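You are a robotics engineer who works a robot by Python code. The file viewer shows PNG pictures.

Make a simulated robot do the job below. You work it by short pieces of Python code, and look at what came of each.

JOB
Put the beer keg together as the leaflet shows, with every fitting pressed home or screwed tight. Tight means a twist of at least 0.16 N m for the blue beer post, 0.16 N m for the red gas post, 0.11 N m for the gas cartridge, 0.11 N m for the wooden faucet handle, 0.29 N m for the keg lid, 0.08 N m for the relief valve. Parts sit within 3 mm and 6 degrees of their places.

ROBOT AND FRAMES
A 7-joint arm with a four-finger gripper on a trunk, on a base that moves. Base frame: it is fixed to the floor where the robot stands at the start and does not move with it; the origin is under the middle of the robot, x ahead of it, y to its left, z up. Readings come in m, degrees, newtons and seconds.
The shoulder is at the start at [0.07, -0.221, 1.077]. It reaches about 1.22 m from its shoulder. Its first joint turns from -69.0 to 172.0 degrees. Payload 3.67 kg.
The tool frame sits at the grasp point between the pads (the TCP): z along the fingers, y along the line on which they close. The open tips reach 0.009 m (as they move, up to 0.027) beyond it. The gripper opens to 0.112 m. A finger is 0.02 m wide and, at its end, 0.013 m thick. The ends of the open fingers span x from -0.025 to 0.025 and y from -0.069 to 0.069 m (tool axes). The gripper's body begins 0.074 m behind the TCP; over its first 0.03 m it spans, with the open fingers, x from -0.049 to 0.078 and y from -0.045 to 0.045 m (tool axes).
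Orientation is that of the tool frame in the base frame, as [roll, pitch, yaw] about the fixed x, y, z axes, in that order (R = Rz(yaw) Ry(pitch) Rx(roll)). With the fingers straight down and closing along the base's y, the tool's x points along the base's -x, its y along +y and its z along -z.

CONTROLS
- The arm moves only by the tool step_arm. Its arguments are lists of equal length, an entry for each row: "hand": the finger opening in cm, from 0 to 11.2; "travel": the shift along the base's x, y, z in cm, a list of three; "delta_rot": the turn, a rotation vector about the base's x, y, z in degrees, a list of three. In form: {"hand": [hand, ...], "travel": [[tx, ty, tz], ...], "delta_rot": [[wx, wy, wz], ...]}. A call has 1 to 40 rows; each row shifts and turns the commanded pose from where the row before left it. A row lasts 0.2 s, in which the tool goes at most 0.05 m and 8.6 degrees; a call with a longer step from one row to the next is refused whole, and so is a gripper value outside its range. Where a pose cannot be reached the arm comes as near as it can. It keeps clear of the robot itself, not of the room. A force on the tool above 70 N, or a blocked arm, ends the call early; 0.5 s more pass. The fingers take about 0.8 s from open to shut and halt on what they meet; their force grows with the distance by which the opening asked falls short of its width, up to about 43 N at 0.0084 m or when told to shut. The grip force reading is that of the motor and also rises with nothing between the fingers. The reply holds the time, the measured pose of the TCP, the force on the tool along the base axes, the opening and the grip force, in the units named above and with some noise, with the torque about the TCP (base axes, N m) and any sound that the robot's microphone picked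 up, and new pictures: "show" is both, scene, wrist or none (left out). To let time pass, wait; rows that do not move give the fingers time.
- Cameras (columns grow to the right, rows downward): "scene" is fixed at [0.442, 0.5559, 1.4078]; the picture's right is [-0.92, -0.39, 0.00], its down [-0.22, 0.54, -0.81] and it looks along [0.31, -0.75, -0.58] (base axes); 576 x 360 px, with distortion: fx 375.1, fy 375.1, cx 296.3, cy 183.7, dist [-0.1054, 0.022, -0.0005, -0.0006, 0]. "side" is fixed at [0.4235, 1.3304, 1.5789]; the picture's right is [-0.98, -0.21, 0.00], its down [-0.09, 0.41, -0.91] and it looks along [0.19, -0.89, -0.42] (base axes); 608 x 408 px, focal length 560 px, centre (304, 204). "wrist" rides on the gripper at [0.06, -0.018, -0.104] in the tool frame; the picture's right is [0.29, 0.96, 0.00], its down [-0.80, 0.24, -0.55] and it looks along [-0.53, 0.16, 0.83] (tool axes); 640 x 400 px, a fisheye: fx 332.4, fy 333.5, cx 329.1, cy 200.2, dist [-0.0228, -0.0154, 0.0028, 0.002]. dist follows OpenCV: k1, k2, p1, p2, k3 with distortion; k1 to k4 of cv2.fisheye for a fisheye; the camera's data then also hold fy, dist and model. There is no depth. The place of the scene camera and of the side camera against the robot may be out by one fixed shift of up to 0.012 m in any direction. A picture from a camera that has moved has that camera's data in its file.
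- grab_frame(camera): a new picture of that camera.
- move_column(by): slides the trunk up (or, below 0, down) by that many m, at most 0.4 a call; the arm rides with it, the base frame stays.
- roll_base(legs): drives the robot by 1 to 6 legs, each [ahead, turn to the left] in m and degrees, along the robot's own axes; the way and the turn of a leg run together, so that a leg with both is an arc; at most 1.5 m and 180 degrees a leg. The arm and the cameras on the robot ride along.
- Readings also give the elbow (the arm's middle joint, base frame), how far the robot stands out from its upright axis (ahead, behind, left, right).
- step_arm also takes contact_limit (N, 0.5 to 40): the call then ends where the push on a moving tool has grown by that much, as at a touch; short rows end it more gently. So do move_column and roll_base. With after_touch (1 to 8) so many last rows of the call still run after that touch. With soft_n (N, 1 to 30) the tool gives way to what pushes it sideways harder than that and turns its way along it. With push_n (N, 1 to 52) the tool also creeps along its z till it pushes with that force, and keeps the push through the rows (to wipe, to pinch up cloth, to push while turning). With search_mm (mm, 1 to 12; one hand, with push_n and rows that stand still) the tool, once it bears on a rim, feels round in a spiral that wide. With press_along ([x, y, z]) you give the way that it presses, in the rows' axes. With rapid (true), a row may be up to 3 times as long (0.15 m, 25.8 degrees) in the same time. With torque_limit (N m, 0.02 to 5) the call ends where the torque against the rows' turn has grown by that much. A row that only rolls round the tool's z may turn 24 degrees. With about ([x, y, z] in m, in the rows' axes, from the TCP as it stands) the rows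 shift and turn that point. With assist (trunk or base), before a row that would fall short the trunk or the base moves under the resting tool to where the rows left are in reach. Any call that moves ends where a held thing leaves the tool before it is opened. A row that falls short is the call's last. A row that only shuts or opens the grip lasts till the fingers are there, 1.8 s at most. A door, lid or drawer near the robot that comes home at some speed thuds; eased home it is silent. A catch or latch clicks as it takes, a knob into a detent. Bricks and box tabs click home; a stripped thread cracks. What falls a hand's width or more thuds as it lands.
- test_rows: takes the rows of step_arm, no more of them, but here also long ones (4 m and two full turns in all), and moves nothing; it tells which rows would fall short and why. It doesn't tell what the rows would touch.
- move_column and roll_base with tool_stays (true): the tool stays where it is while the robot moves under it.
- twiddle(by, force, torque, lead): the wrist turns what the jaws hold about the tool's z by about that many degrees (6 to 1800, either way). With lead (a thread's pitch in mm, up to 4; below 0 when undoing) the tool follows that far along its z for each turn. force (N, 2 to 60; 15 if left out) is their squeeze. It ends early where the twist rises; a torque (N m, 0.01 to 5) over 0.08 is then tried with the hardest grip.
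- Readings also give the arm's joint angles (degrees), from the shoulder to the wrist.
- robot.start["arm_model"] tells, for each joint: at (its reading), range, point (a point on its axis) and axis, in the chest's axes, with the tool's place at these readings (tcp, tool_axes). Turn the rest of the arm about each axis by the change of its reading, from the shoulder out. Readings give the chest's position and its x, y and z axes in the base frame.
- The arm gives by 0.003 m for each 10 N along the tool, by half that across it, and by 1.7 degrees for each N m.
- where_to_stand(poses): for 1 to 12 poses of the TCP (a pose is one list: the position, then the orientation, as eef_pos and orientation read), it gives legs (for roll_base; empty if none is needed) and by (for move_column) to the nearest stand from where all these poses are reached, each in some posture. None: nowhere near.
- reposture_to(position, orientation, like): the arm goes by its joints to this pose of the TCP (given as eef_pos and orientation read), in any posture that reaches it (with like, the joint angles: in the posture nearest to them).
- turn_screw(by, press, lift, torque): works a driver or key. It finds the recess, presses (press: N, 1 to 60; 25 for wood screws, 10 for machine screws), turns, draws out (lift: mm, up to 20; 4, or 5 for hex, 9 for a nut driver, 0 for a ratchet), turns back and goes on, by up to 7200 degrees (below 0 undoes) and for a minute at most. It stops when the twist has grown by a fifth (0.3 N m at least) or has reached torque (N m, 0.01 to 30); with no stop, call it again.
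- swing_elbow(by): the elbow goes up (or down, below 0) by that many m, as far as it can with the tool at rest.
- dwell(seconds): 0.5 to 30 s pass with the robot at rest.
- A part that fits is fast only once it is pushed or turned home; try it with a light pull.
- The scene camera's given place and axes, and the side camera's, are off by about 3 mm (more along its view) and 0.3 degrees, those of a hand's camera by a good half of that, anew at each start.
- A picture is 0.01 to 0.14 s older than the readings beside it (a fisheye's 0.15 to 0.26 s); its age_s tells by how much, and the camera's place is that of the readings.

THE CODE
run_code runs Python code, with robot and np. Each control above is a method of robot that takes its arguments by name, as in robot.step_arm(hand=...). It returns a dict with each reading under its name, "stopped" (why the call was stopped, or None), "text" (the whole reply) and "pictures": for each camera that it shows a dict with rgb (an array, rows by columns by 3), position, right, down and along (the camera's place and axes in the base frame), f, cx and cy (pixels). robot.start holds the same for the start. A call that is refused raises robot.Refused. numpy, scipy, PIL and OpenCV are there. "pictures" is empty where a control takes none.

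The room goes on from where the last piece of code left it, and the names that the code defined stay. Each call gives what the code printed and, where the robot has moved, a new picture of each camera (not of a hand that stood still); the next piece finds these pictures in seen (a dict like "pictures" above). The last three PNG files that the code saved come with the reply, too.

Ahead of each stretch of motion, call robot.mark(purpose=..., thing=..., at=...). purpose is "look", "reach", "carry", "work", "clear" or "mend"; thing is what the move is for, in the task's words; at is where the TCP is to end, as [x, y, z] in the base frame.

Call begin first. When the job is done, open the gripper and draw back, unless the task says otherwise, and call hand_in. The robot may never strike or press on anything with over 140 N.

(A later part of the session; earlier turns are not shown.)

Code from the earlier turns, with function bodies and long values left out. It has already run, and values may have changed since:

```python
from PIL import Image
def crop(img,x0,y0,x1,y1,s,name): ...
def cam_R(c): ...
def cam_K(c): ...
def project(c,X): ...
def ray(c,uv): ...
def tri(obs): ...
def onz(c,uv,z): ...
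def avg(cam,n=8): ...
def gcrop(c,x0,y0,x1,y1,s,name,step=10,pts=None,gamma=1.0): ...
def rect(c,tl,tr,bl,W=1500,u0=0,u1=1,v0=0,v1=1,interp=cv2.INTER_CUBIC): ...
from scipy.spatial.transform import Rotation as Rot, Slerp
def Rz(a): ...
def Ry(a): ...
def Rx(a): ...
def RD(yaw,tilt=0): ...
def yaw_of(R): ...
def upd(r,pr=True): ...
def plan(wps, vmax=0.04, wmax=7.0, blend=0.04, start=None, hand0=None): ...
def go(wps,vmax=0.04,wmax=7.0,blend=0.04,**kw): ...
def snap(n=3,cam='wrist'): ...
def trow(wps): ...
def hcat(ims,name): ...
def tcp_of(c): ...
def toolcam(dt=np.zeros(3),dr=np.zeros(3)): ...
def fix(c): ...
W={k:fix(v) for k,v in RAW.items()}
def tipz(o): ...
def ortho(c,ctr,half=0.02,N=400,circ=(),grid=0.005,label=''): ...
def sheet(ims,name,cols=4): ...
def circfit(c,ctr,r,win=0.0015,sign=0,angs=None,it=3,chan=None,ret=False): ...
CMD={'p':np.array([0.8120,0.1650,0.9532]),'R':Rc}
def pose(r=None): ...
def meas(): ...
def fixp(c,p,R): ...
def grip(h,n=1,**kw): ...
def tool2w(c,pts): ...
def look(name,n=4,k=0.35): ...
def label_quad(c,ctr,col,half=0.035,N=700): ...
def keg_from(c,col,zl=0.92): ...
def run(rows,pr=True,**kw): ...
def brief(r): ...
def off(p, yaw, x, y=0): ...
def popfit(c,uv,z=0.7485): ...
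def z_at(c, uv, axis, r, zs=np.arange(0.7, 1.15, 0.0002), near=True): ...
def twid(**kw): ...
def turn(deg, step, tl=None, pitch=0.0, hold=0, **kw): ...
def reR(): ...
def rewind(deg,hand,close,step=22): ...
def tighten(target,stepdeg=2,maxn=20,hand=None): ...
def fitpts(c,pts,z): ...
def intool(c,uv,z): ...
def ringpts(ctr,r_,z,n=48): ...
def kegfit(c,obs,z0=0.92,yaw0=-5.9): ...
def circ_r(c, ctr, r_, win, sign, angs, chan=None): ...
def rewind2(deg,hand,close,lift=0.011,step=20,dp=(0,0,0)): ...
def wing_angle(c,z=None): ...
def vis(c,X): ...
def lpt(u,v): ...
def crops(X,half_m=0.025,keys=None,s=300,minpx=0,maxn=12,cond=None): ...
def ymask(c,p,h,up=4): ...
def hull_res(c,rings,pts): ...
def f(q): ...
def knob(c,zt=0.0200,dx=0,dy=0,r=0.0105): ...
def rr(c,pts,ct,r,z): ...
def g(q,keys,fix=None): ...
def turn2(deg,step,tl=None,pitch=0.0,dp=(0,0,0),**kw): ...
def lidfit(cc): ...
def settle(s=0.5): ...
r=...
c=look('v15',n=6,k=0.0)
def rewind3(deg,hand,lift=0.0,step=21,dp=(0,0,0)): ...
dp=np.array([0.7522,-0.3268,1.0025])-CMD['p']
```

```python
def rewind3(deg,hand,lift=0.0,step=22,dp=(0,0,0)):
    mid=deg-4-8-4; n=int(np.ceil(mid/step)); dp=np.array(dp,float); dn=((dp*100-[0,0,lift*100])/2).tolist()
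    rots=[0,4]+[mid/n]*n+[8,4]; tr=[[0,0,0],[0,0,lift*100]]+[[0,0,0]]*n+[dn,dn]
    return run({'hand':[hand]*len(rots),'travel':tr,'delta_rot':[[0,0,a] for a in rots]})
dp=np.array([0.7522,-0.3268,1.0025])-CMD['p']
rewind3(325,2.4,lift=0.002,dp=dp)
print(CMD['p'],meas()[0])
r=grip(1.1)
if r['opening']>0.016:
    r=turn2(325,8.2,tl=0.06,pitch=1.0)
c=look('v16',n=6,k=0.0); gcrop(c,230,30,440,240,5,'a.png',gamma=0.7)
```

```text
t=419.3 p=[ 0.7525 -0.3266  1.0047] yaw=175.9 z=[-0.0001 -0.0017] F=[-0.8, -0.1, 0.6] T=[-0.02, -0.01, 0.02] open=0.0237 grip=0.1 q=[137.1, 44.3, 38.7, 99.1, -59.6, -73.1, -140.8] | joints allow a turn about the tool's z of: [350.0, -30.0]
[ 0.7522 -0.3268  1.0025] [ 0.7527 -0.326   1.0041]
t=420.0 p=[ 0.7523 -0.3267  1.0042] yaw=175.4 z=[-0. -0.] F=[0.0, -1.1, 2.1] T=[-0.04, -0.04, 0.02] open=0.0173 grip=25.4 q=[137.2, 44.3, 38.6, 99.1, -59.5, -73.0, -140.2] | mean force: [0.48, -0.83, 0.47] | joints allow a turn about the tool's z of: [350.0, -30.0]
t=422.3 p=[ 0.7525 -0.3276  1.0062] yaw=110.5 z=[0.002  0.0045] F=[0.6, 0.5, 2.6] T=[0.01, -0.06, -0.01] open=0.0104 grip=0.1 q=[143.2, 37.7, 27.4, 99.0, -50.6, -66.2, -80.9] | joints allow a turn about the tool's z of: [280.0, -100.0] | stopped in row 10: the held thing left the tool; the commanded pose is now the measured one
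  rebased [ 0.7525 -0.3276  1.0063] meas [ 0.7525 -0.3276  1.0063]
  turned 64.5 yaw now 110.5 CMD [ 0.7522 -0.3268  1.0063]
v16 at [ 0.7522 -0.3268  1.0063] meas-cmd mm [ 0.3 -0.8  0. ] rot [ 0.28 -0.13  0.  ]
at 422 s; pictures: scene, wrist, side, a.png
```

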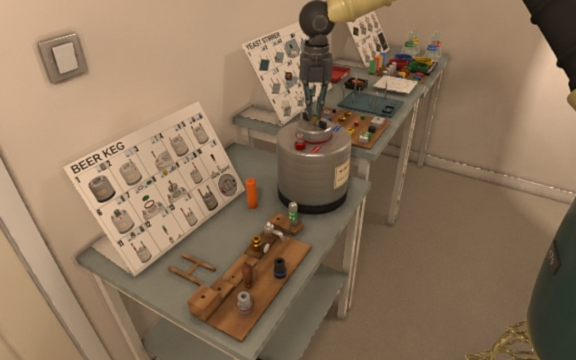

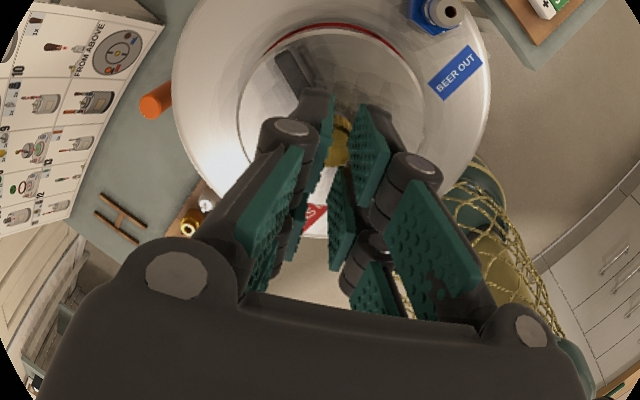

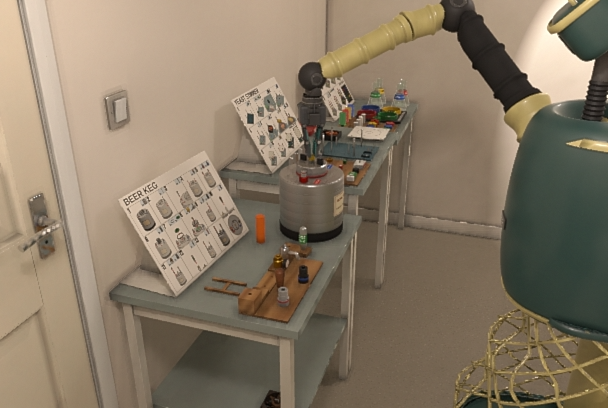

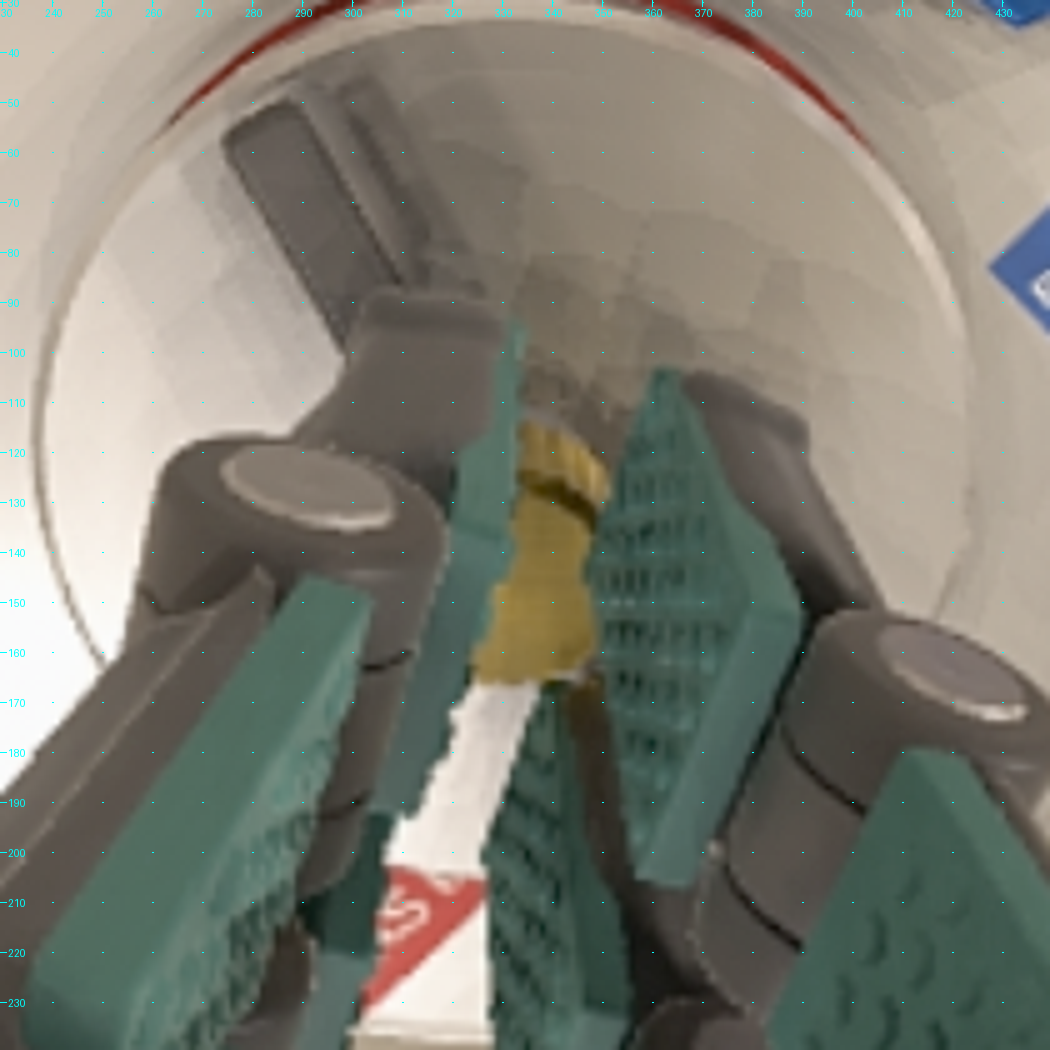

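```python
robot.mark(purpose="work",thing="relief valve",at=[0.7522,-0.3266,1.004])
m=meas(); CMD['p']=np.array([0.7525,-0.3277,1.0055]); CMD['R']=m[1]
R=RD(yaw_of(m[1])); w=np.degrees(Rot.from_matrix(R@CMD['R'].T).as_rotvec())
r=run({'hand':[1.1]*4,'travel':[[-0.03,0.11,0],[0,0,-0.25],[0,0,-0.25],[0,0,0]],'delta_rot':[w.tolist()]+[[0,0,0]]*3})
if 10<r['wrist_force'][2]<28:
    r=turn2(258,7,tl=0.06,pitch=1.0)
c=look('v17',n=6,k=0.0); gcrop(c,230,30,440,240,5,'a.png',gamma=0.7)
```

```text
t=423.2 p=[ 0.7518 -0.3268  1.0062] yaw=110.6 z=[-0.0049 -0.0018] F=[0.0, -2.9, 11.5] T=[-0.08, -0.1, 0.01] open=0.0104 grip=0.1 q=[143.1, 37.4, 27.3, 98.9, -50.6, -66.3, -80.7] | joints allow a turn about the tool's z of: [280.0, -100.0]
t=432.2 p=[ 0.7537 -0.3264  1.0052] yaw=-147.3 z=[ 0.0066 -0.0103] F=[2.8, -2.1, 11.3] T=[-0.14, -0.09, 0.05] open=0.0109 grip=0.7 q=[145.5, -10.3, -21.7, 99.2, 25.1, -52.9, 118.7] | joints allow a turn about the tool's z of: [20.0, -360.0]
  turned 258.0 yaw now -147.5 CMD [ 0.7522 -0.3266  0.9998]
v17 at [ 0.7522 -0.3266  0.9998] meas-cmd mm [0.9 0.7 5. ] rot [-0.56 -0.41  0.15]
at 432 s; pictures: scene, wrist, side, a.png
```

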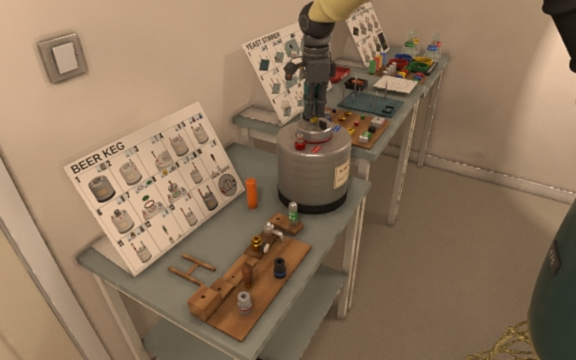

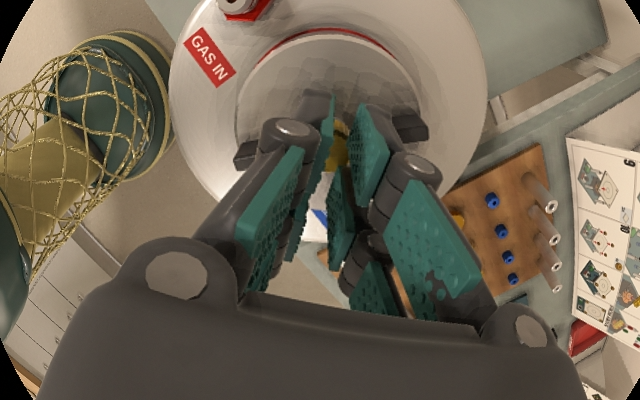

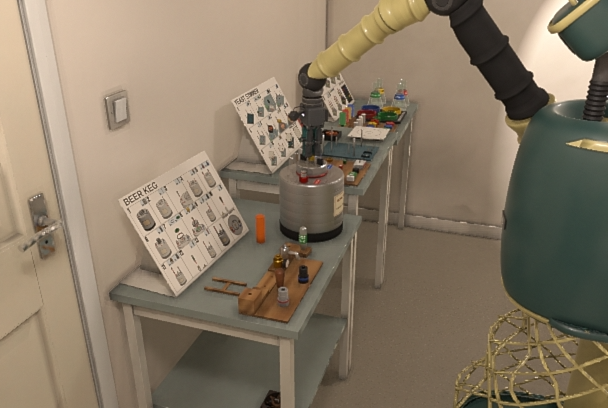

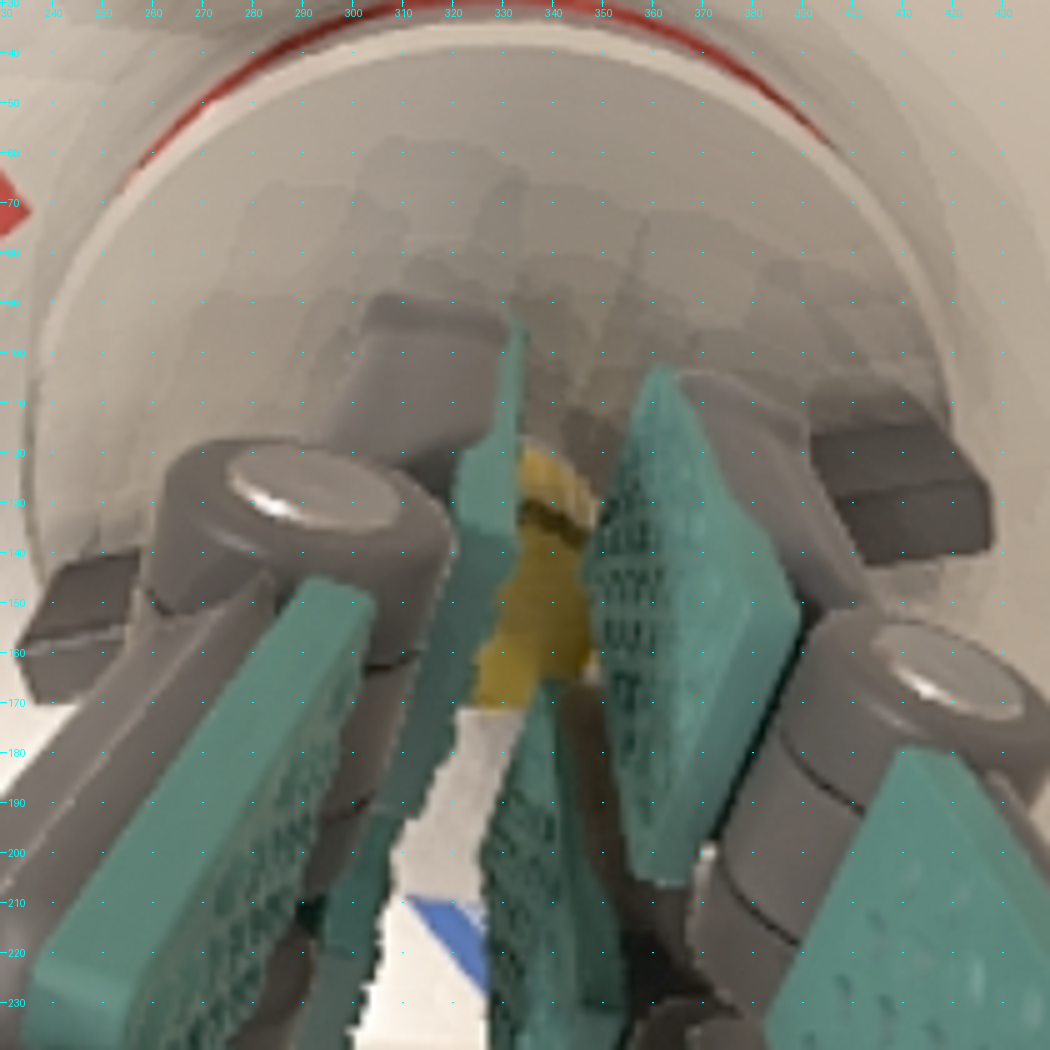

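```python
run({'hand':[1.1,1.1],'travel':[[0,0,0.45],[0,0,0.40]],'delta_rot':[[0,0,0]]*2},pr=False)
y0=yaw_of(CMD['R']); deg=-18.2-y0; mid=deg-16; n=int(np.ceil(mid/21)); rots=[8]+[mid/n]*n+[8]
run({'hand':[2.5]*len(rots),'travel':[[0,0,0]]*len(rots),'delta_rot':[[0,0,a] for a in rots]})
go([((0.7522,-0.3267,0.998),RD(-18.2),2.5)],vmax=0.005,contact_limit=5)
c=look('v18',n=6,k=0.0); gcrop(c,230,30,440,240,5,'a.png',gamma=0.7)
```

```text
t=435.0 p=[ 0.752  -0.3271  1.0099] yaw=-17.8 z=[0.0066 0.0034] F=[0.1, -0.9, -0.4] T=[-0.01, 0.03, -0.01] open=0.0243 grip=0.1 q=[150.1, 16.0, 3.2, 99.1, -19.5, -52.1, 24.6] | joints allow a turn about the tool's z of: [150.0, -230.0]
t=436.1 p=[ 0.7525 -0.3262  0.9986] yaw=-17.9 z=[0.0044 0.0022] F=[0.2, -0.9, 0.5] T=[0.02, -0.04, -0.01] open=0.0243 grip=0.1 q=[149.4, 15.9, 3.0, 99.4, -19.5, -51.1, 24.8] | joints allow a turn about the tool's z of: [150.0, -230.0]
v18 at [ 0.7522 -0.3267  0.998 ] meas-cmd mm [0.4 0.3 0.4] rot [ 0.18 -0.24  0.25]
at 436 s; pictures: scene, wrist, side, a.png
```

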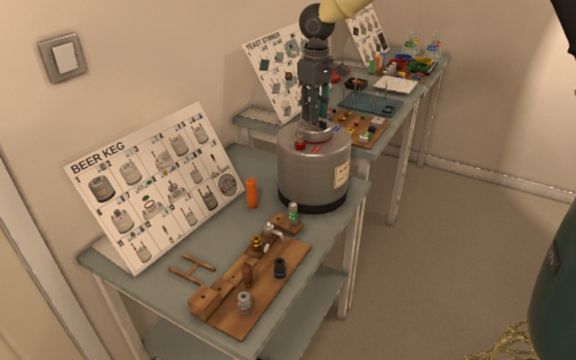

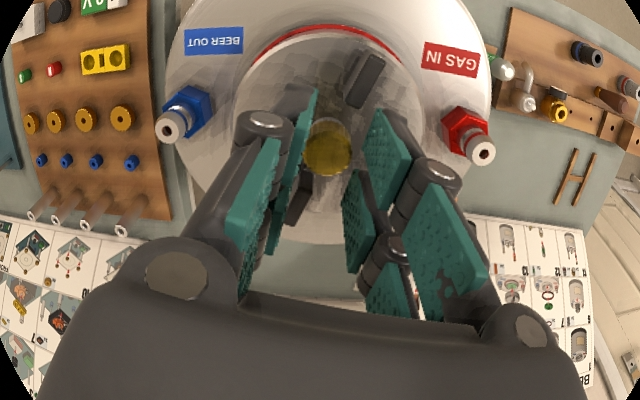

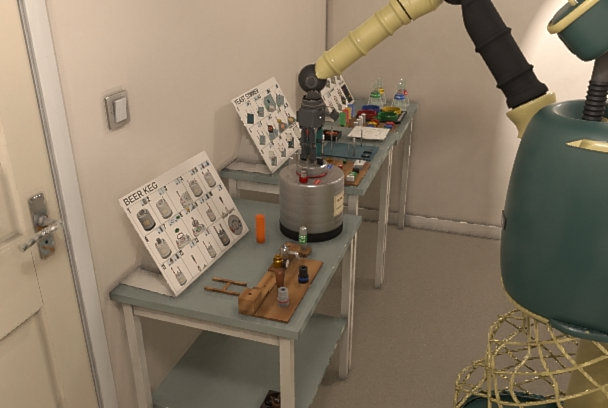

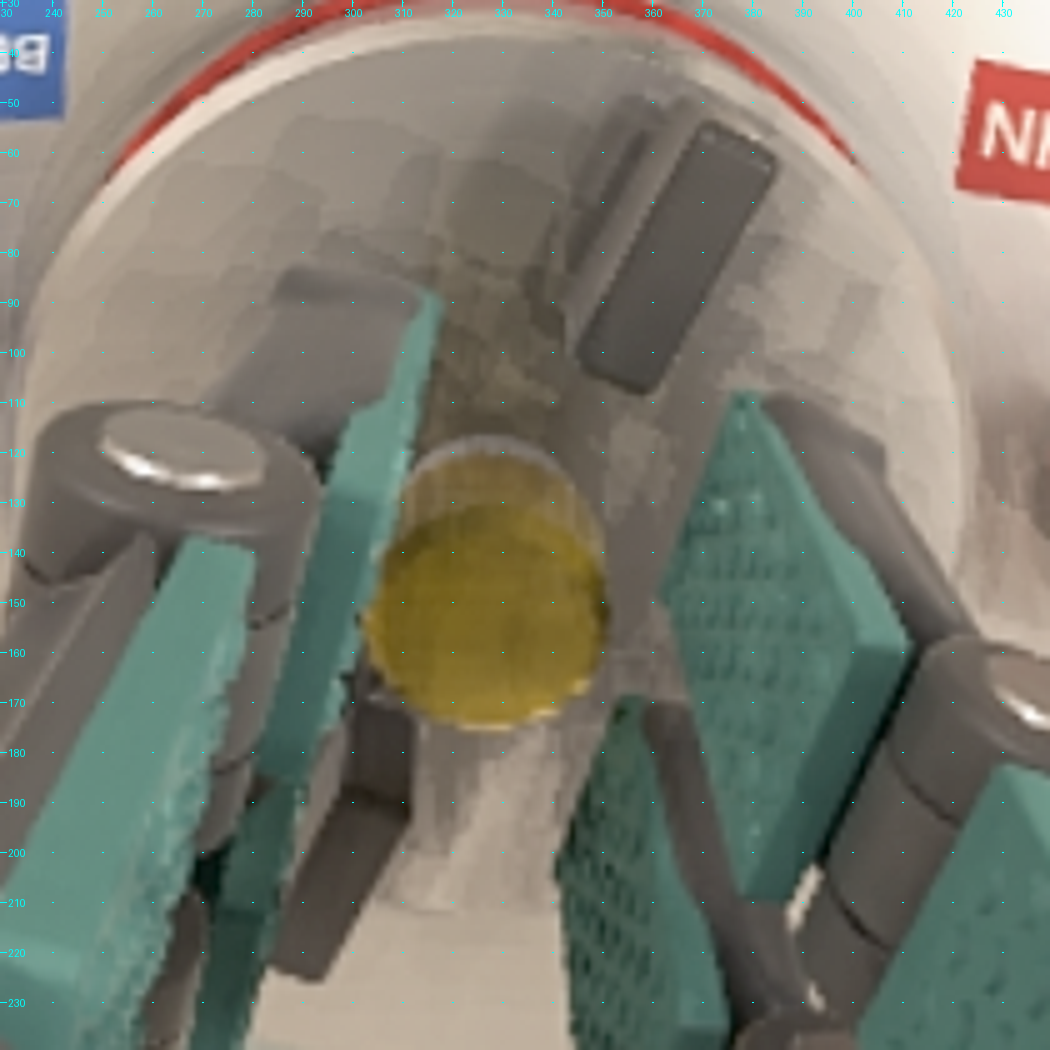

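```python
r=run({'hand':[2.5,1.1,1.1],'travel':[[-0.03,-0.09,0],[0,0,0],[0,0,0]],'delta_rot':[[0,0,0]]*3})
hist=[]
for i in range(9):
    r=run({'hand':[1.1]*2,'travel':[[0,0,0]]*2,'delta_rot':[[0,0,-1.0]]*2},pr=False)
    hist.append(r['torque'][2])
    ex=[l for l in r['text'].split('\n') if 'heard' in l or 'sound' in l or 'stopped' in l]
    if ex: print(ex); break
    if hist[-1]>0.16 or (len(hist)>1 and np.mean(hist[-2:])>=0.115): break
print(hist); brief(r)
g_=robot.grab_frame(camera='wrist'); print(g_['text'])
```

```text
t=437.3 p=[ 0.7517 -0.3266  0.9998] yaw=-17.8 z=[0.0044 0.0023] F=[0.4, -1.4, 0.6] T=[-0.05, -0.02, 0.0] open=0.0176 grip=25.7 q=[149.4, 16.0, 3.0, 99.4, -19.5, -51.1, 24.7] | mean force: [-0.18, -1.71, 0.55] | joints allow a turn about the tool's z of: [150.0, -230.0]
[0.05, 0.09, 0.11, 0.09, 0.13, 0.14]
t=441.2 p=[ 0.7517 -0.3266  0.9998] yaw=-29.6 z=[ 0.0039 -0.0002] F=[3.4, -0.9, 0.5] T=[0.1, -0.15, 0.14] open=0.0176 grip=25.5 q=[149.6, 13.3, 0.6, 99.5, -15.3, -50.2, 33.2] | joints allow a turn about the tool's z of: [140.0, -240.0]
taken
at 441 s; pictures: scene, wrist, side
```

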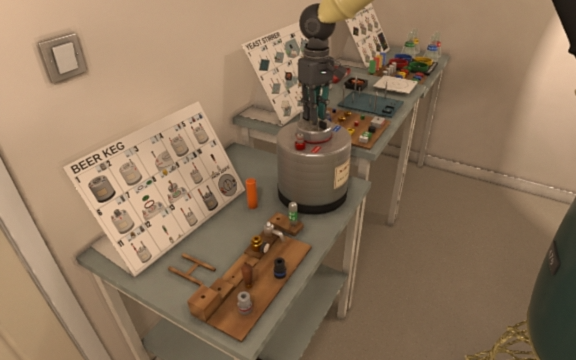

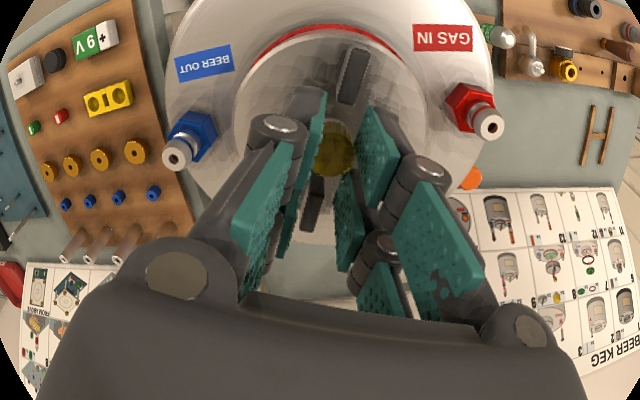

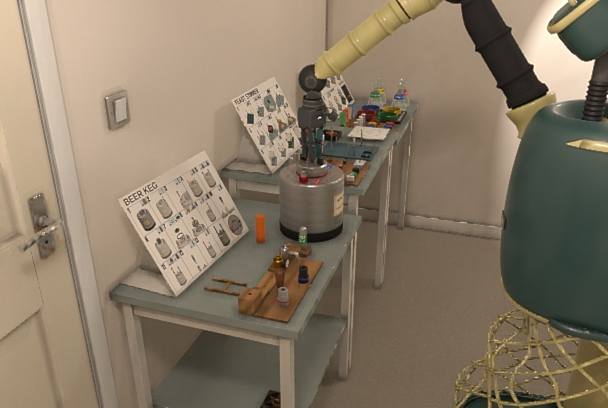

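```python
sheet(crops([0.7056,0.017,0.752],0.035,maxn=15),'a.png',cols=5)
sheet(crops([0.775,-0.082,0.755],0.045,maxn=15),'b.png',cols=5)
```

```text
at 441 s; pictures: a.png, b.png
```

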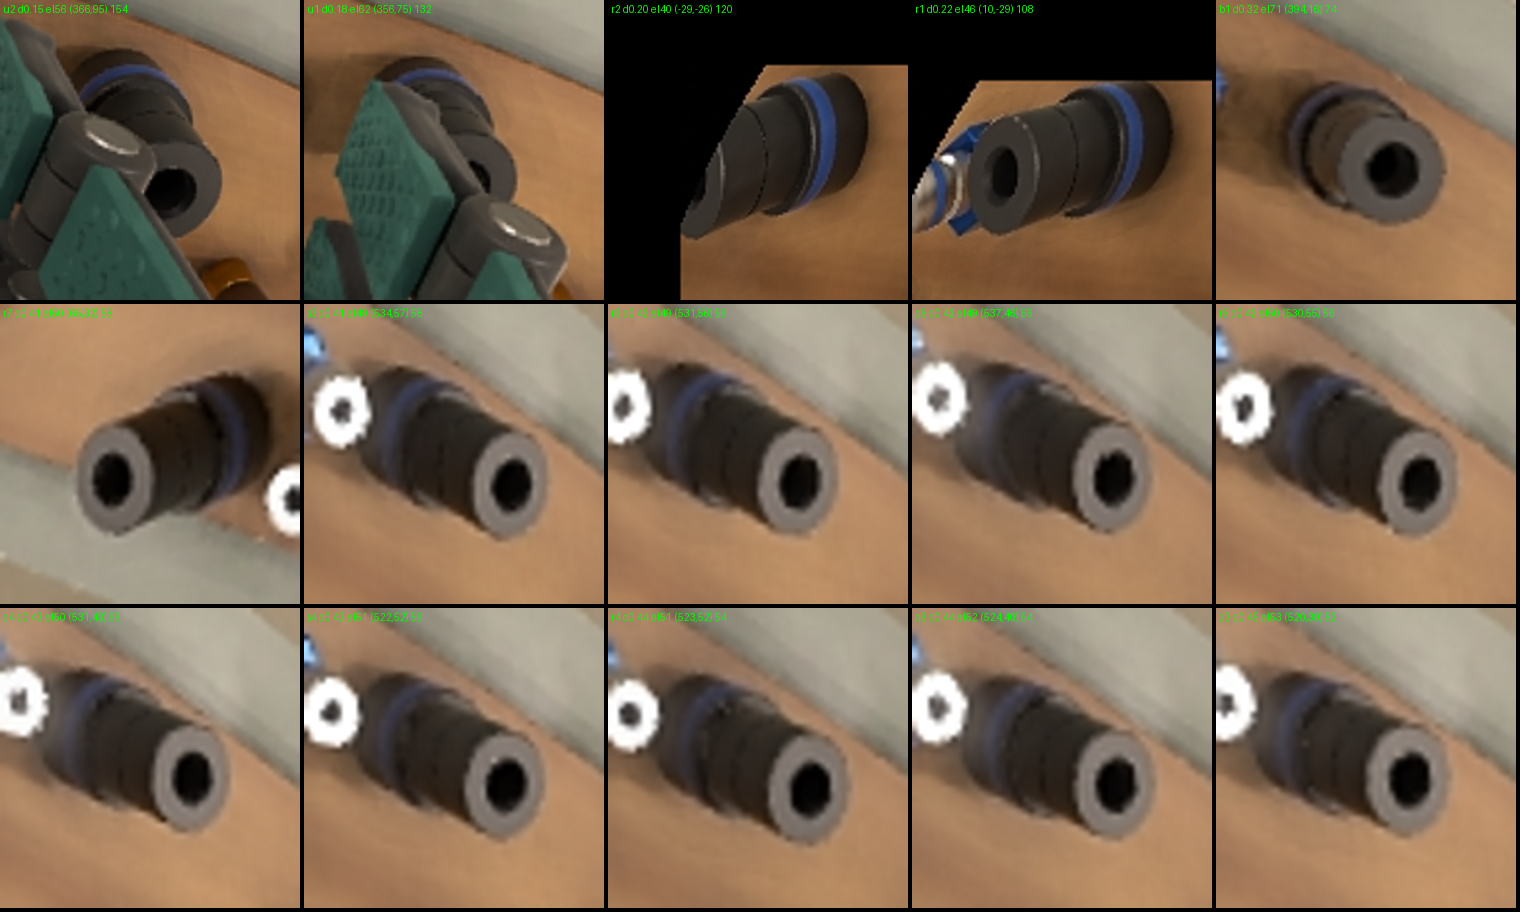

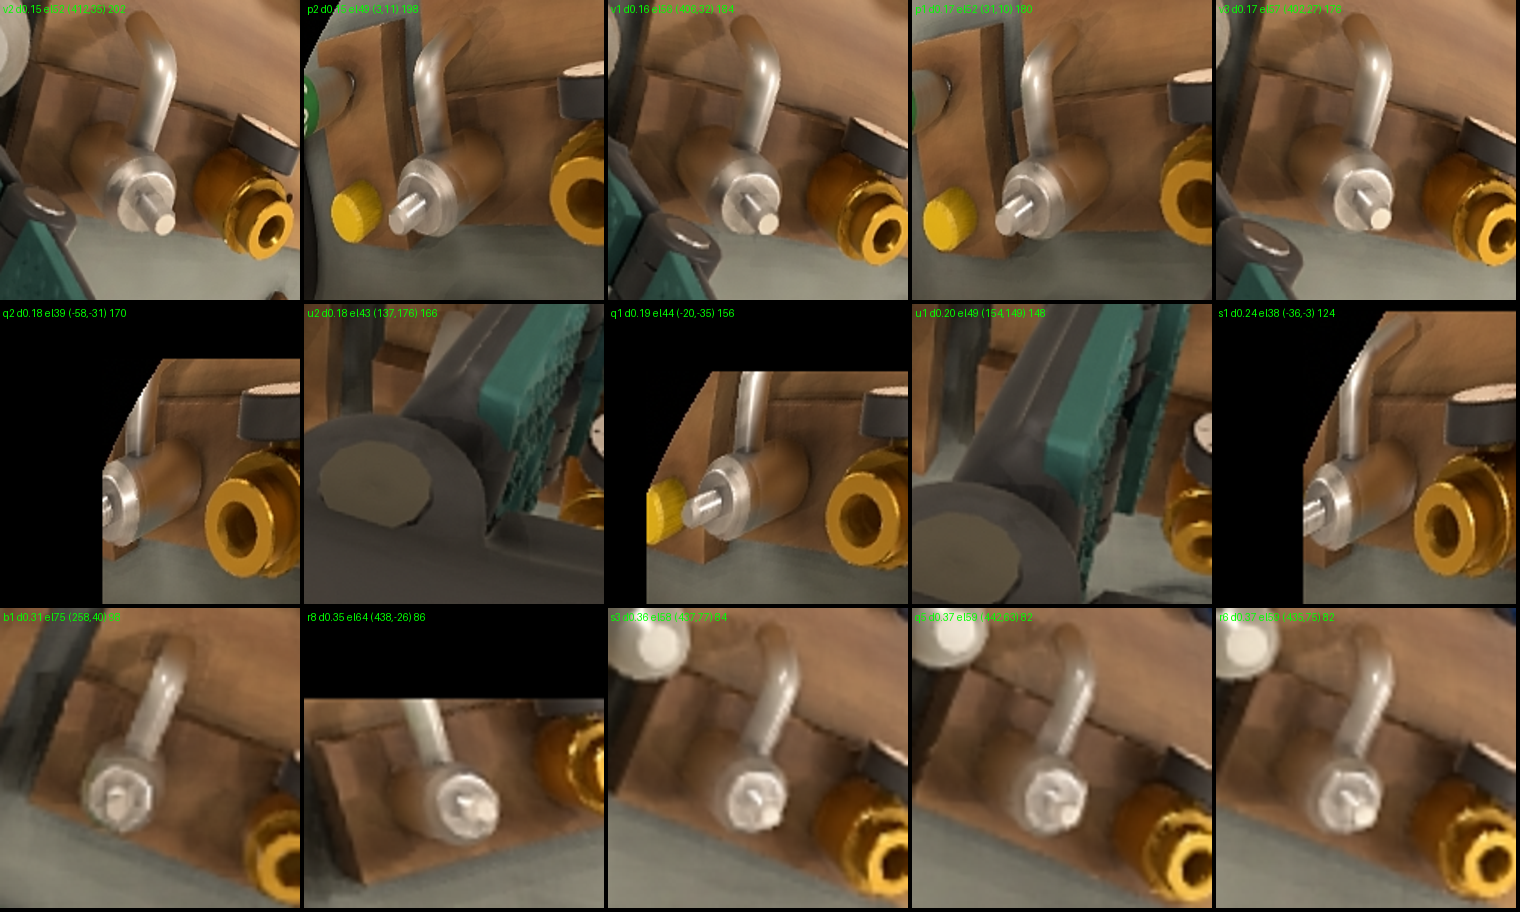

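```python
for z in [0.766,0.769,0.772,0.775]:
    print(z)
    for k in ['r1','b1','r7','s3','u2']:
        cc=W[k]; best=None
        # start guess: hole centre picked in the crops
        uv={'r1':(10+92*108/300,-29+173*108/300),'b1':(394+177*74/300,16+170*74/300),'r7':(65+113*58/300,82+176*58/300),'s3':(534+207*56/300,57+181*56/300),'u2':(366+171*154/300,95+187*154/300)}[k]
        p0=onz(cc,uv,z); o=circfit(cc,p0,0.0115,win=0.002); i=circfit(cc,p0,0.0057,win=0.0015)
        print('  ',k,p0.round(4),o[0][:2].round(4),round(o[1],4),round(o[2],2),i[0][:2].round(4),round(i[1],4))
gcrop(W['r1'],20,0,115,70,10,'a.png',gamma=0.6)
```

```text
0.766
   r1 [0.7068 0.0106 0.766 ] [0.7069 0.0091] 0.0129 0.22 [0.707  0.0104] 0.0049
   b1 [0.7069 0.0189 0.766 ] [0.7067 0.0184] 0.0125 0.23 [0.7068 0.0185] 0.0061
   r7 [0.6421 0.0134 0.766 ] [0.6435 0.0137] 0.0111 0.61 [0.642  0.0141] 0.0056
   s3 [0.705  0.0202 0.766 ] [0.7053 0.0222] 0.0123 0.27 [0.7053 0.0225] 0.0062
   u2 [0.7067 0.0178 0.766 ] [0.7081 0.0179] 0.0126 0.25 [0.7082 0.0181] 0.0063
0.769
   r1 [0.7066 0.0139 0.769 ] [0.7066 0.0125] 0.0126 0.2 [0.7067 0.0138] 0.0048
   b1 [0.7067 0.0178 0.769 ] [0.7066 0.0174] 0.0124 0.24 [0.7067 0.0175] 0.0061
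   r7 [0.6438 0.011  0.769 ] [0.6454 0.011 ] 0.011 0.6 [0.6437 0.0118] 0.0054
   s3 [0.705  0.0174 0.769 ] [0.7052 0.0194] 0.0122 0.29 [0.7052 0.0197] 0.0061
   u2 [0.7051 0.0161 0.769 ] [0.7064 0.0162] 0.0122 0.24 [0.7066 0.0164] 0.0061
0.772
   r1 [0.7063 0.0172 0.772 ] [0.7064 0.0158] 0.0123 0.22 [0.7065 0.0171] 0.0047
   b1 [0.7066 0.0168 0.772 ] [0.7065 0.0163] 0.0123 0.23 [0.7065 0.0164] 0.006
   r7 [0.6455 0.0087 0.772 ] [0.6471 0.0088] 0.0109 0.62 [0.6455 0.0094] 0.0054
   s3 [0.7049 0.0146 0.772 ] [0.7052 0.0166] 0.0121 0.28 [0.7052 0.0168] 0.0061
   u2 [0.7035 0.0144 0.772 ] [0.7048 0.0145] 0.0119 0.27 [0.7049 0.0147] 0.0059
0.775
   r1 [0.7061 0.0206 0.775 ] [0.7062 0.0192] 0.0121 0.22 [0.7062 0.0205] 0.0046
   b1 [0.7065 0.0157 0.775 ] [0.7063 0.0152] 0.0121 0.23 [0.7064 0.0153] 0.0059
   r7 [0.6473 0.0063 0.775 ] [0.6488 0.0064] 0.0108 0.67 [0.6473 0.007 ] 0.0053
   s3 [0.7049 0.0118 0.775 ] [0.7052 0.0138] 0.0119 0.28 [0.7051 0.014 ] 0.006
   u2 [0.7019 0.0127 0.775 ] [0.7031 0.0128] 0.0116 0.22 [0.7033 0.013 ] 0.0058
at 441 s; pictures: a.png
```

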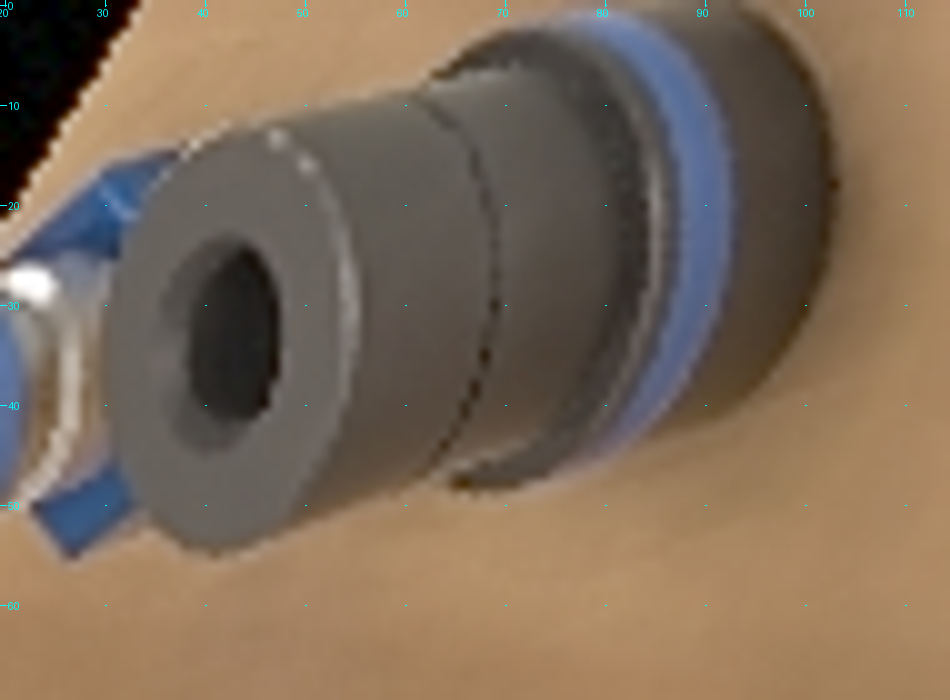

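```python
robot.mark(purpose="clear",thing="relief valve",at=[0.752,-0.327,1.03])
grip(2.6,pr=False)
m=meas(); CMD['p']=np.r_[(CMD['p'][:2]+m[0][:2])/2,(CMD['p'][2]+m[0][2])/2]
p=CMD['p'].copy()
robot.mark(purpose="reach",thing="black disconnect",at=[0.706,0.016,0.783])
go([((p[0],p[1],1.04),CMD['R'],2.8),((0.722,-0.15,1.02),RD(-18),3.6),((0.706,0.016,0.88),RD(-7),3.8),((0.706,0.016,0.809),RD(-7),3.8)],blend=0.035)
c=look('d1'); Image.fromarray(c['rgb']).resize((1280,800),Image.BICUBIC).save('a.png')
print(circfit(c,(0.706,0.016,0.7715),0.0122,win=0.002),circfit(c,(0.706,0.016,0.7715),0.006,win=0.001))
```

```text
t=445.3 p=[0.7077 0.0165 0.8116] yaw=-6.9 z=[0.003  0.0102] F=[0.0, -0.1, 0.3] T=[0.0, 0.0, 0.0] open=0.0376 grip=0.0 q=[135.0, -9.2, 19.0, 102.9, -12.6, -32.1, 37.5] | joints allow a turn about the tool's z of: [40.0, -250.0]
d1 at [0.7063 0.0163 0.8099] meas-cmd mm [0.9 0.9 2.6] rot [ 0.55 -0.07  0.06]
(array([0.7043, 0.0143, 0.7715]), np.float64(0.01224096855749984), 0.10247372835857793, 70) (array([0.7045, 0.0143, 0.7715]), np.float64(0.006217305894300021), 0.08920704935643647, 69)
at 445 s; pictures: scene, wrist, side, a.png
```

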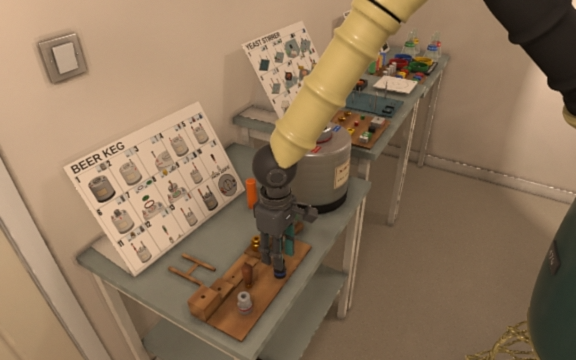

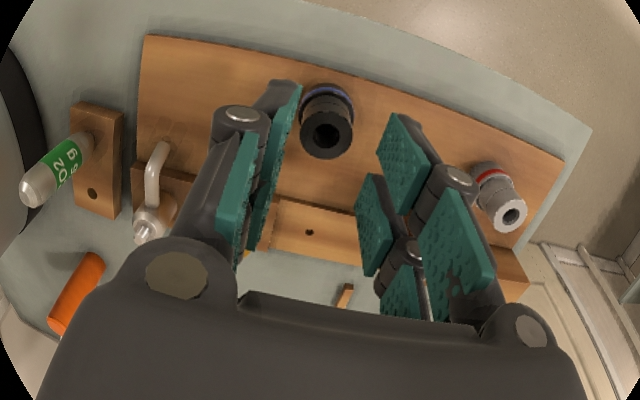

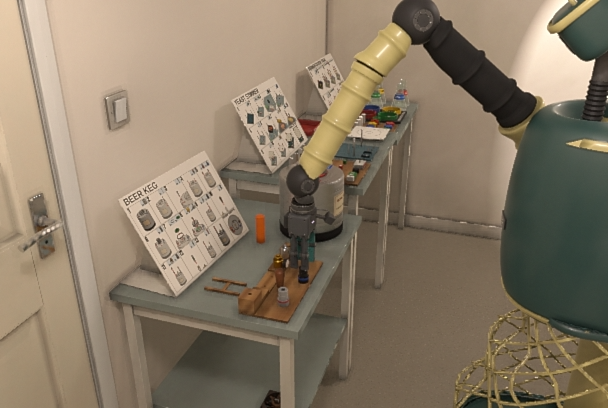

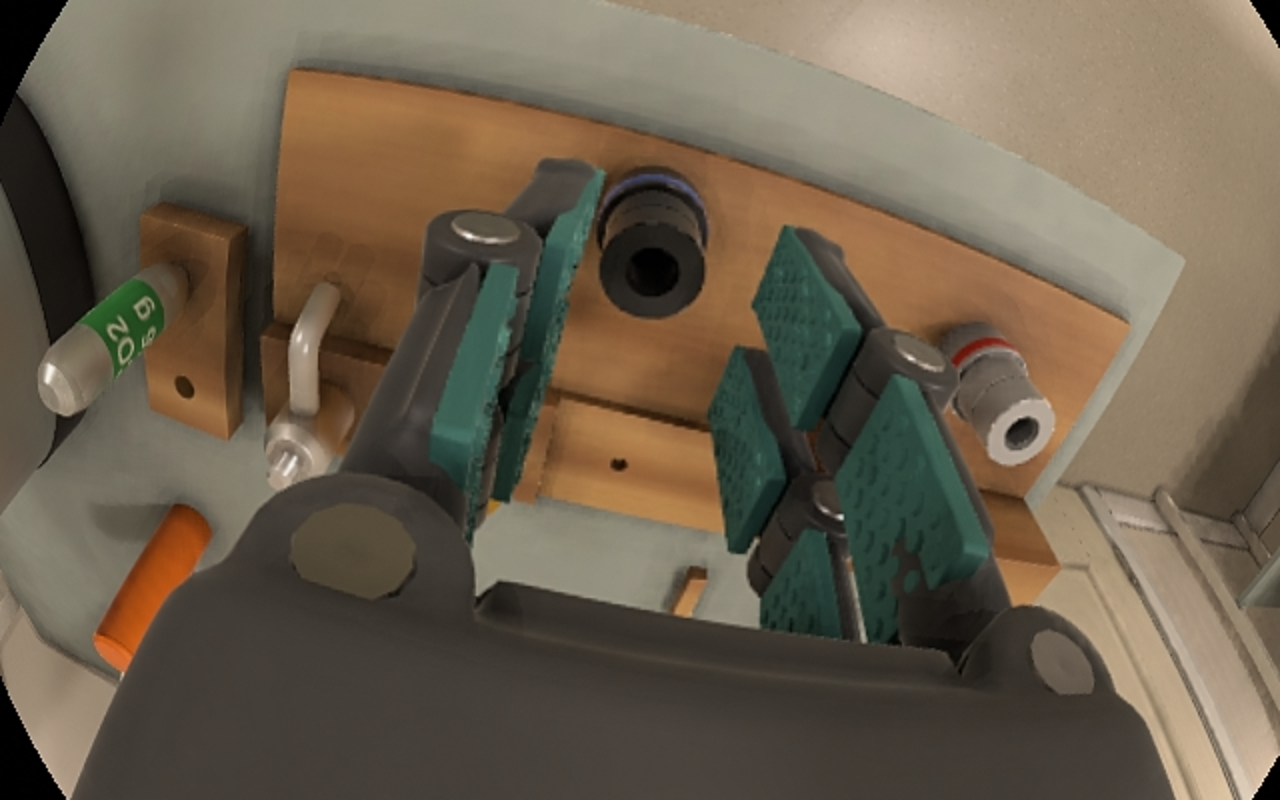

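```python
m=meas(); CMD['R']=Rot.from_matrix(np.array([CMD['R'],m[1]])).mean(weights=[0.4,0.6]).as_matrix(); CMD['p'][2]+=0.0006
go([((0.7052,0.0152,0.783),RD(-7),3.4)],vmax=0.014)
grip(1.3)
c=look('d2'); gcrop(c,240,60,430,260,5,'a.png',gamma=0.7)
print(circfit(c,(0.7052,0.0152,0.7715),0.0122,win=0.002),circfit(c,(0.7052,0.0152,0.7715),0.006,win=0.001))
```

```text
t=446.4 p=[0.706  0.0151 0.7818] yaw=-6.8 z=[0.0037 0.0013] F=[0.0, 0.2, 0.7] T=[-0.02, 0.02, 0.0] open=0.0347 grip=0.1 q=[132.8, -10.4, 17.9, 102.9, -12.8, -29.7, 37.8] | joints allow a turn about the tool's z of: [40.0, -250.0]
t=447.4 p=[0.7062 0.0148 0.7821] yaw=-6.9 z=[-0. -0.] F=[-0.7, -0.3, -0.5] T=[0.03, -0.02, -0.02] open=0.0221 grip=36.5 q=[132.7, -10.4, 17.9, 102.7, -12.8, -30.1, 37.7] | mean force: [-0.17, -0.17, 0.13] | joints allow a turn about the tool's z of: [40.0, -250.0]
d2 at [0.7053 0.0151 0.7827] meas-cmd mm [ 0.3 -0.3 -0.8] rot [-0.03  0.03  0.09]
(array([0.7061, 0.0154, 0.7715]), np.float64(0.012502189740275038), 0.21440015698505172, 69) (array([0.7064, 0.0153, 0.7715]), np.float64(0.006379202009877072), 0.10471150134311932, 72)
at 447 s; pictures: scene, wrist, side, a.png
```

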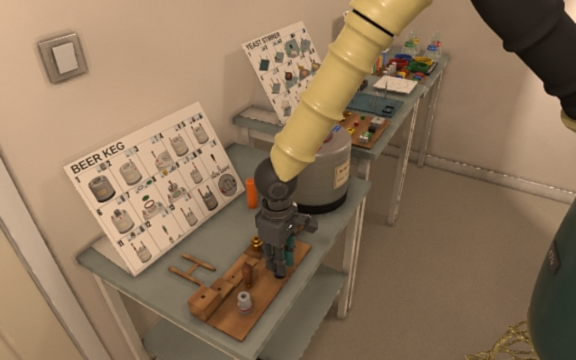

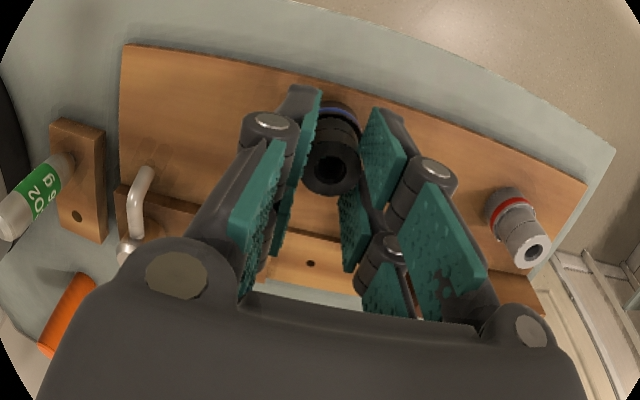

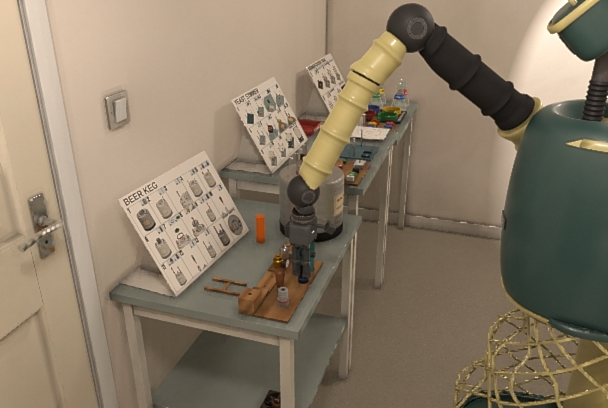

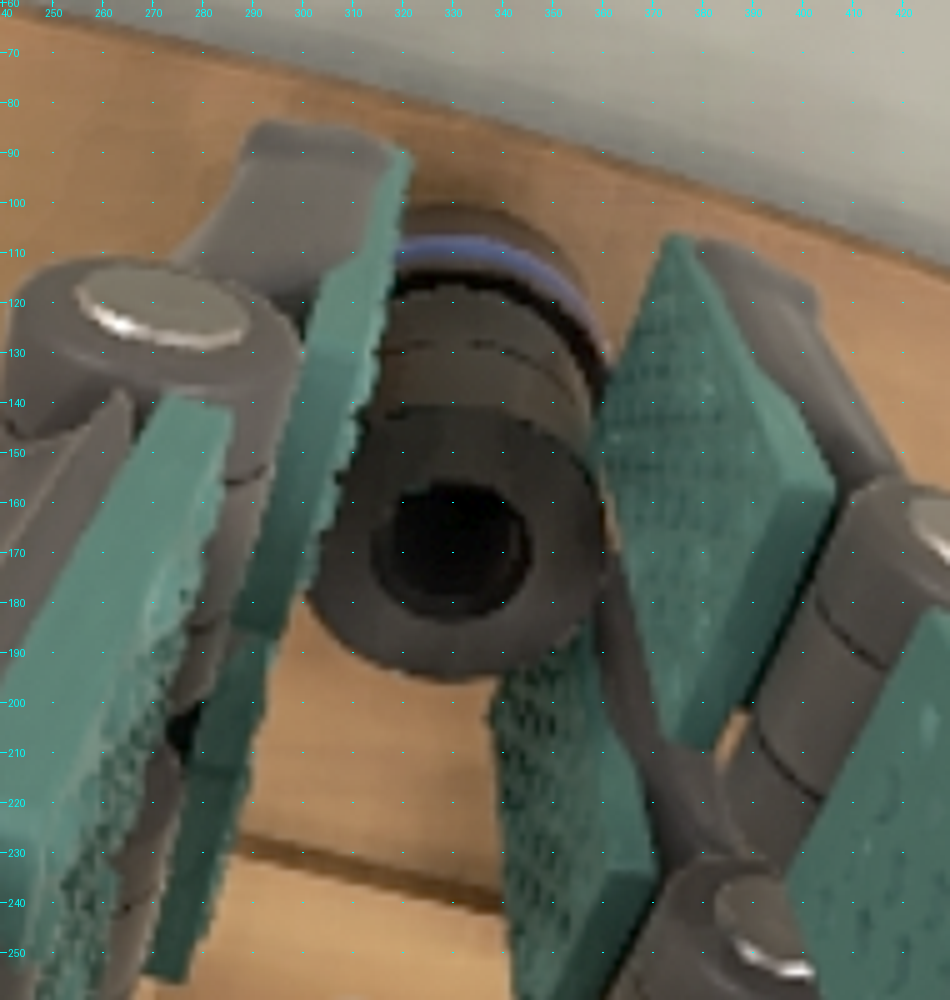

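```python
BP=np.array([0.7439,-0.4078]); RP=np.array([0.7610,-0.2444])
robot.mark(purpose="carry",thing="black disconnect",at=[*BP,0.991])
p=CMD['p'].copy()
go([((p[0],p[1],0.85),RD(-7),None),((0.718,-0.16,1.055),RD(-7),None),((*BP,1.055),RD(-7),None),((*BP,1.021),RD(-7),None)],blend=0.035)
settle()
c=look('d3'); Image.fromarray(c['rgb']).resize((1280,800),Image.BICUBIC).save('a.png')
keg_from(c,'b')
print('red',circfit(c,(*RP,0.958),0.0071,win=0.0015),circfit(c,(*RP,0.958),0.0028,win=0.001))
print('top',circfit(c,(*c['P'][:2],c['P'][2]-0.010),0.0062,win=0.001))
```

```text
t=451.5 p=[ 0.7434 -0.409   1.0197] yaw=-6.9 z=[0.0002 0.0017] F=[0.2, 0.8, -0.5] T=[0.0, -0.01, -0.01] open=0.0221 grip=36.0 q=[151.7, 23.4, 1.3, 97.1, -25.9, -55.8, 11.8] | joints allow a turn about the tool's z of: [210.0, -210.0]
t=452.0 p=[ 0.7434 -0.4087  1.0198] yaw=-6.9 z=[0.0002 0.0017] F=[-0.8, 0.1, 0.0] T=[-0.02, -0.01, 0.03] open=0.0221 grip=35.6 q=[151.7, 23.4, 1.3, 97.1, -25.9, -55.8, 11.8] | mean force: [-0.15, 0.01, -0.14]
d3 at [ 0.744  -0.4083  1.0205] meas-cmd mm [ 0.2 -1.3 -1.4] rot [0.05 0.05 0.03]
 label b [ 0.7056 -0.3892  0.92  ] -5.76 [15.78 35.63] 0.059 -> stud [ 0.7439 -0.4079  0.9325]
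red (array([ 0.7615, -0.2428,  0.958 ]), np.float64(0.007133271093900087), 0.08940746305614823, 72) (array([ 0.7615, -0.2428,  0.958 ]), np.float64(0.0027740601608489475), 0.07888300540853849, 72)
top (array([ 0.7444, -0.4082,  1.0105]), np.float64(0.006316326738407847), 0.10591556558047291, 72)
at 452 s; pictures: scene, wrist, side, a.png
```

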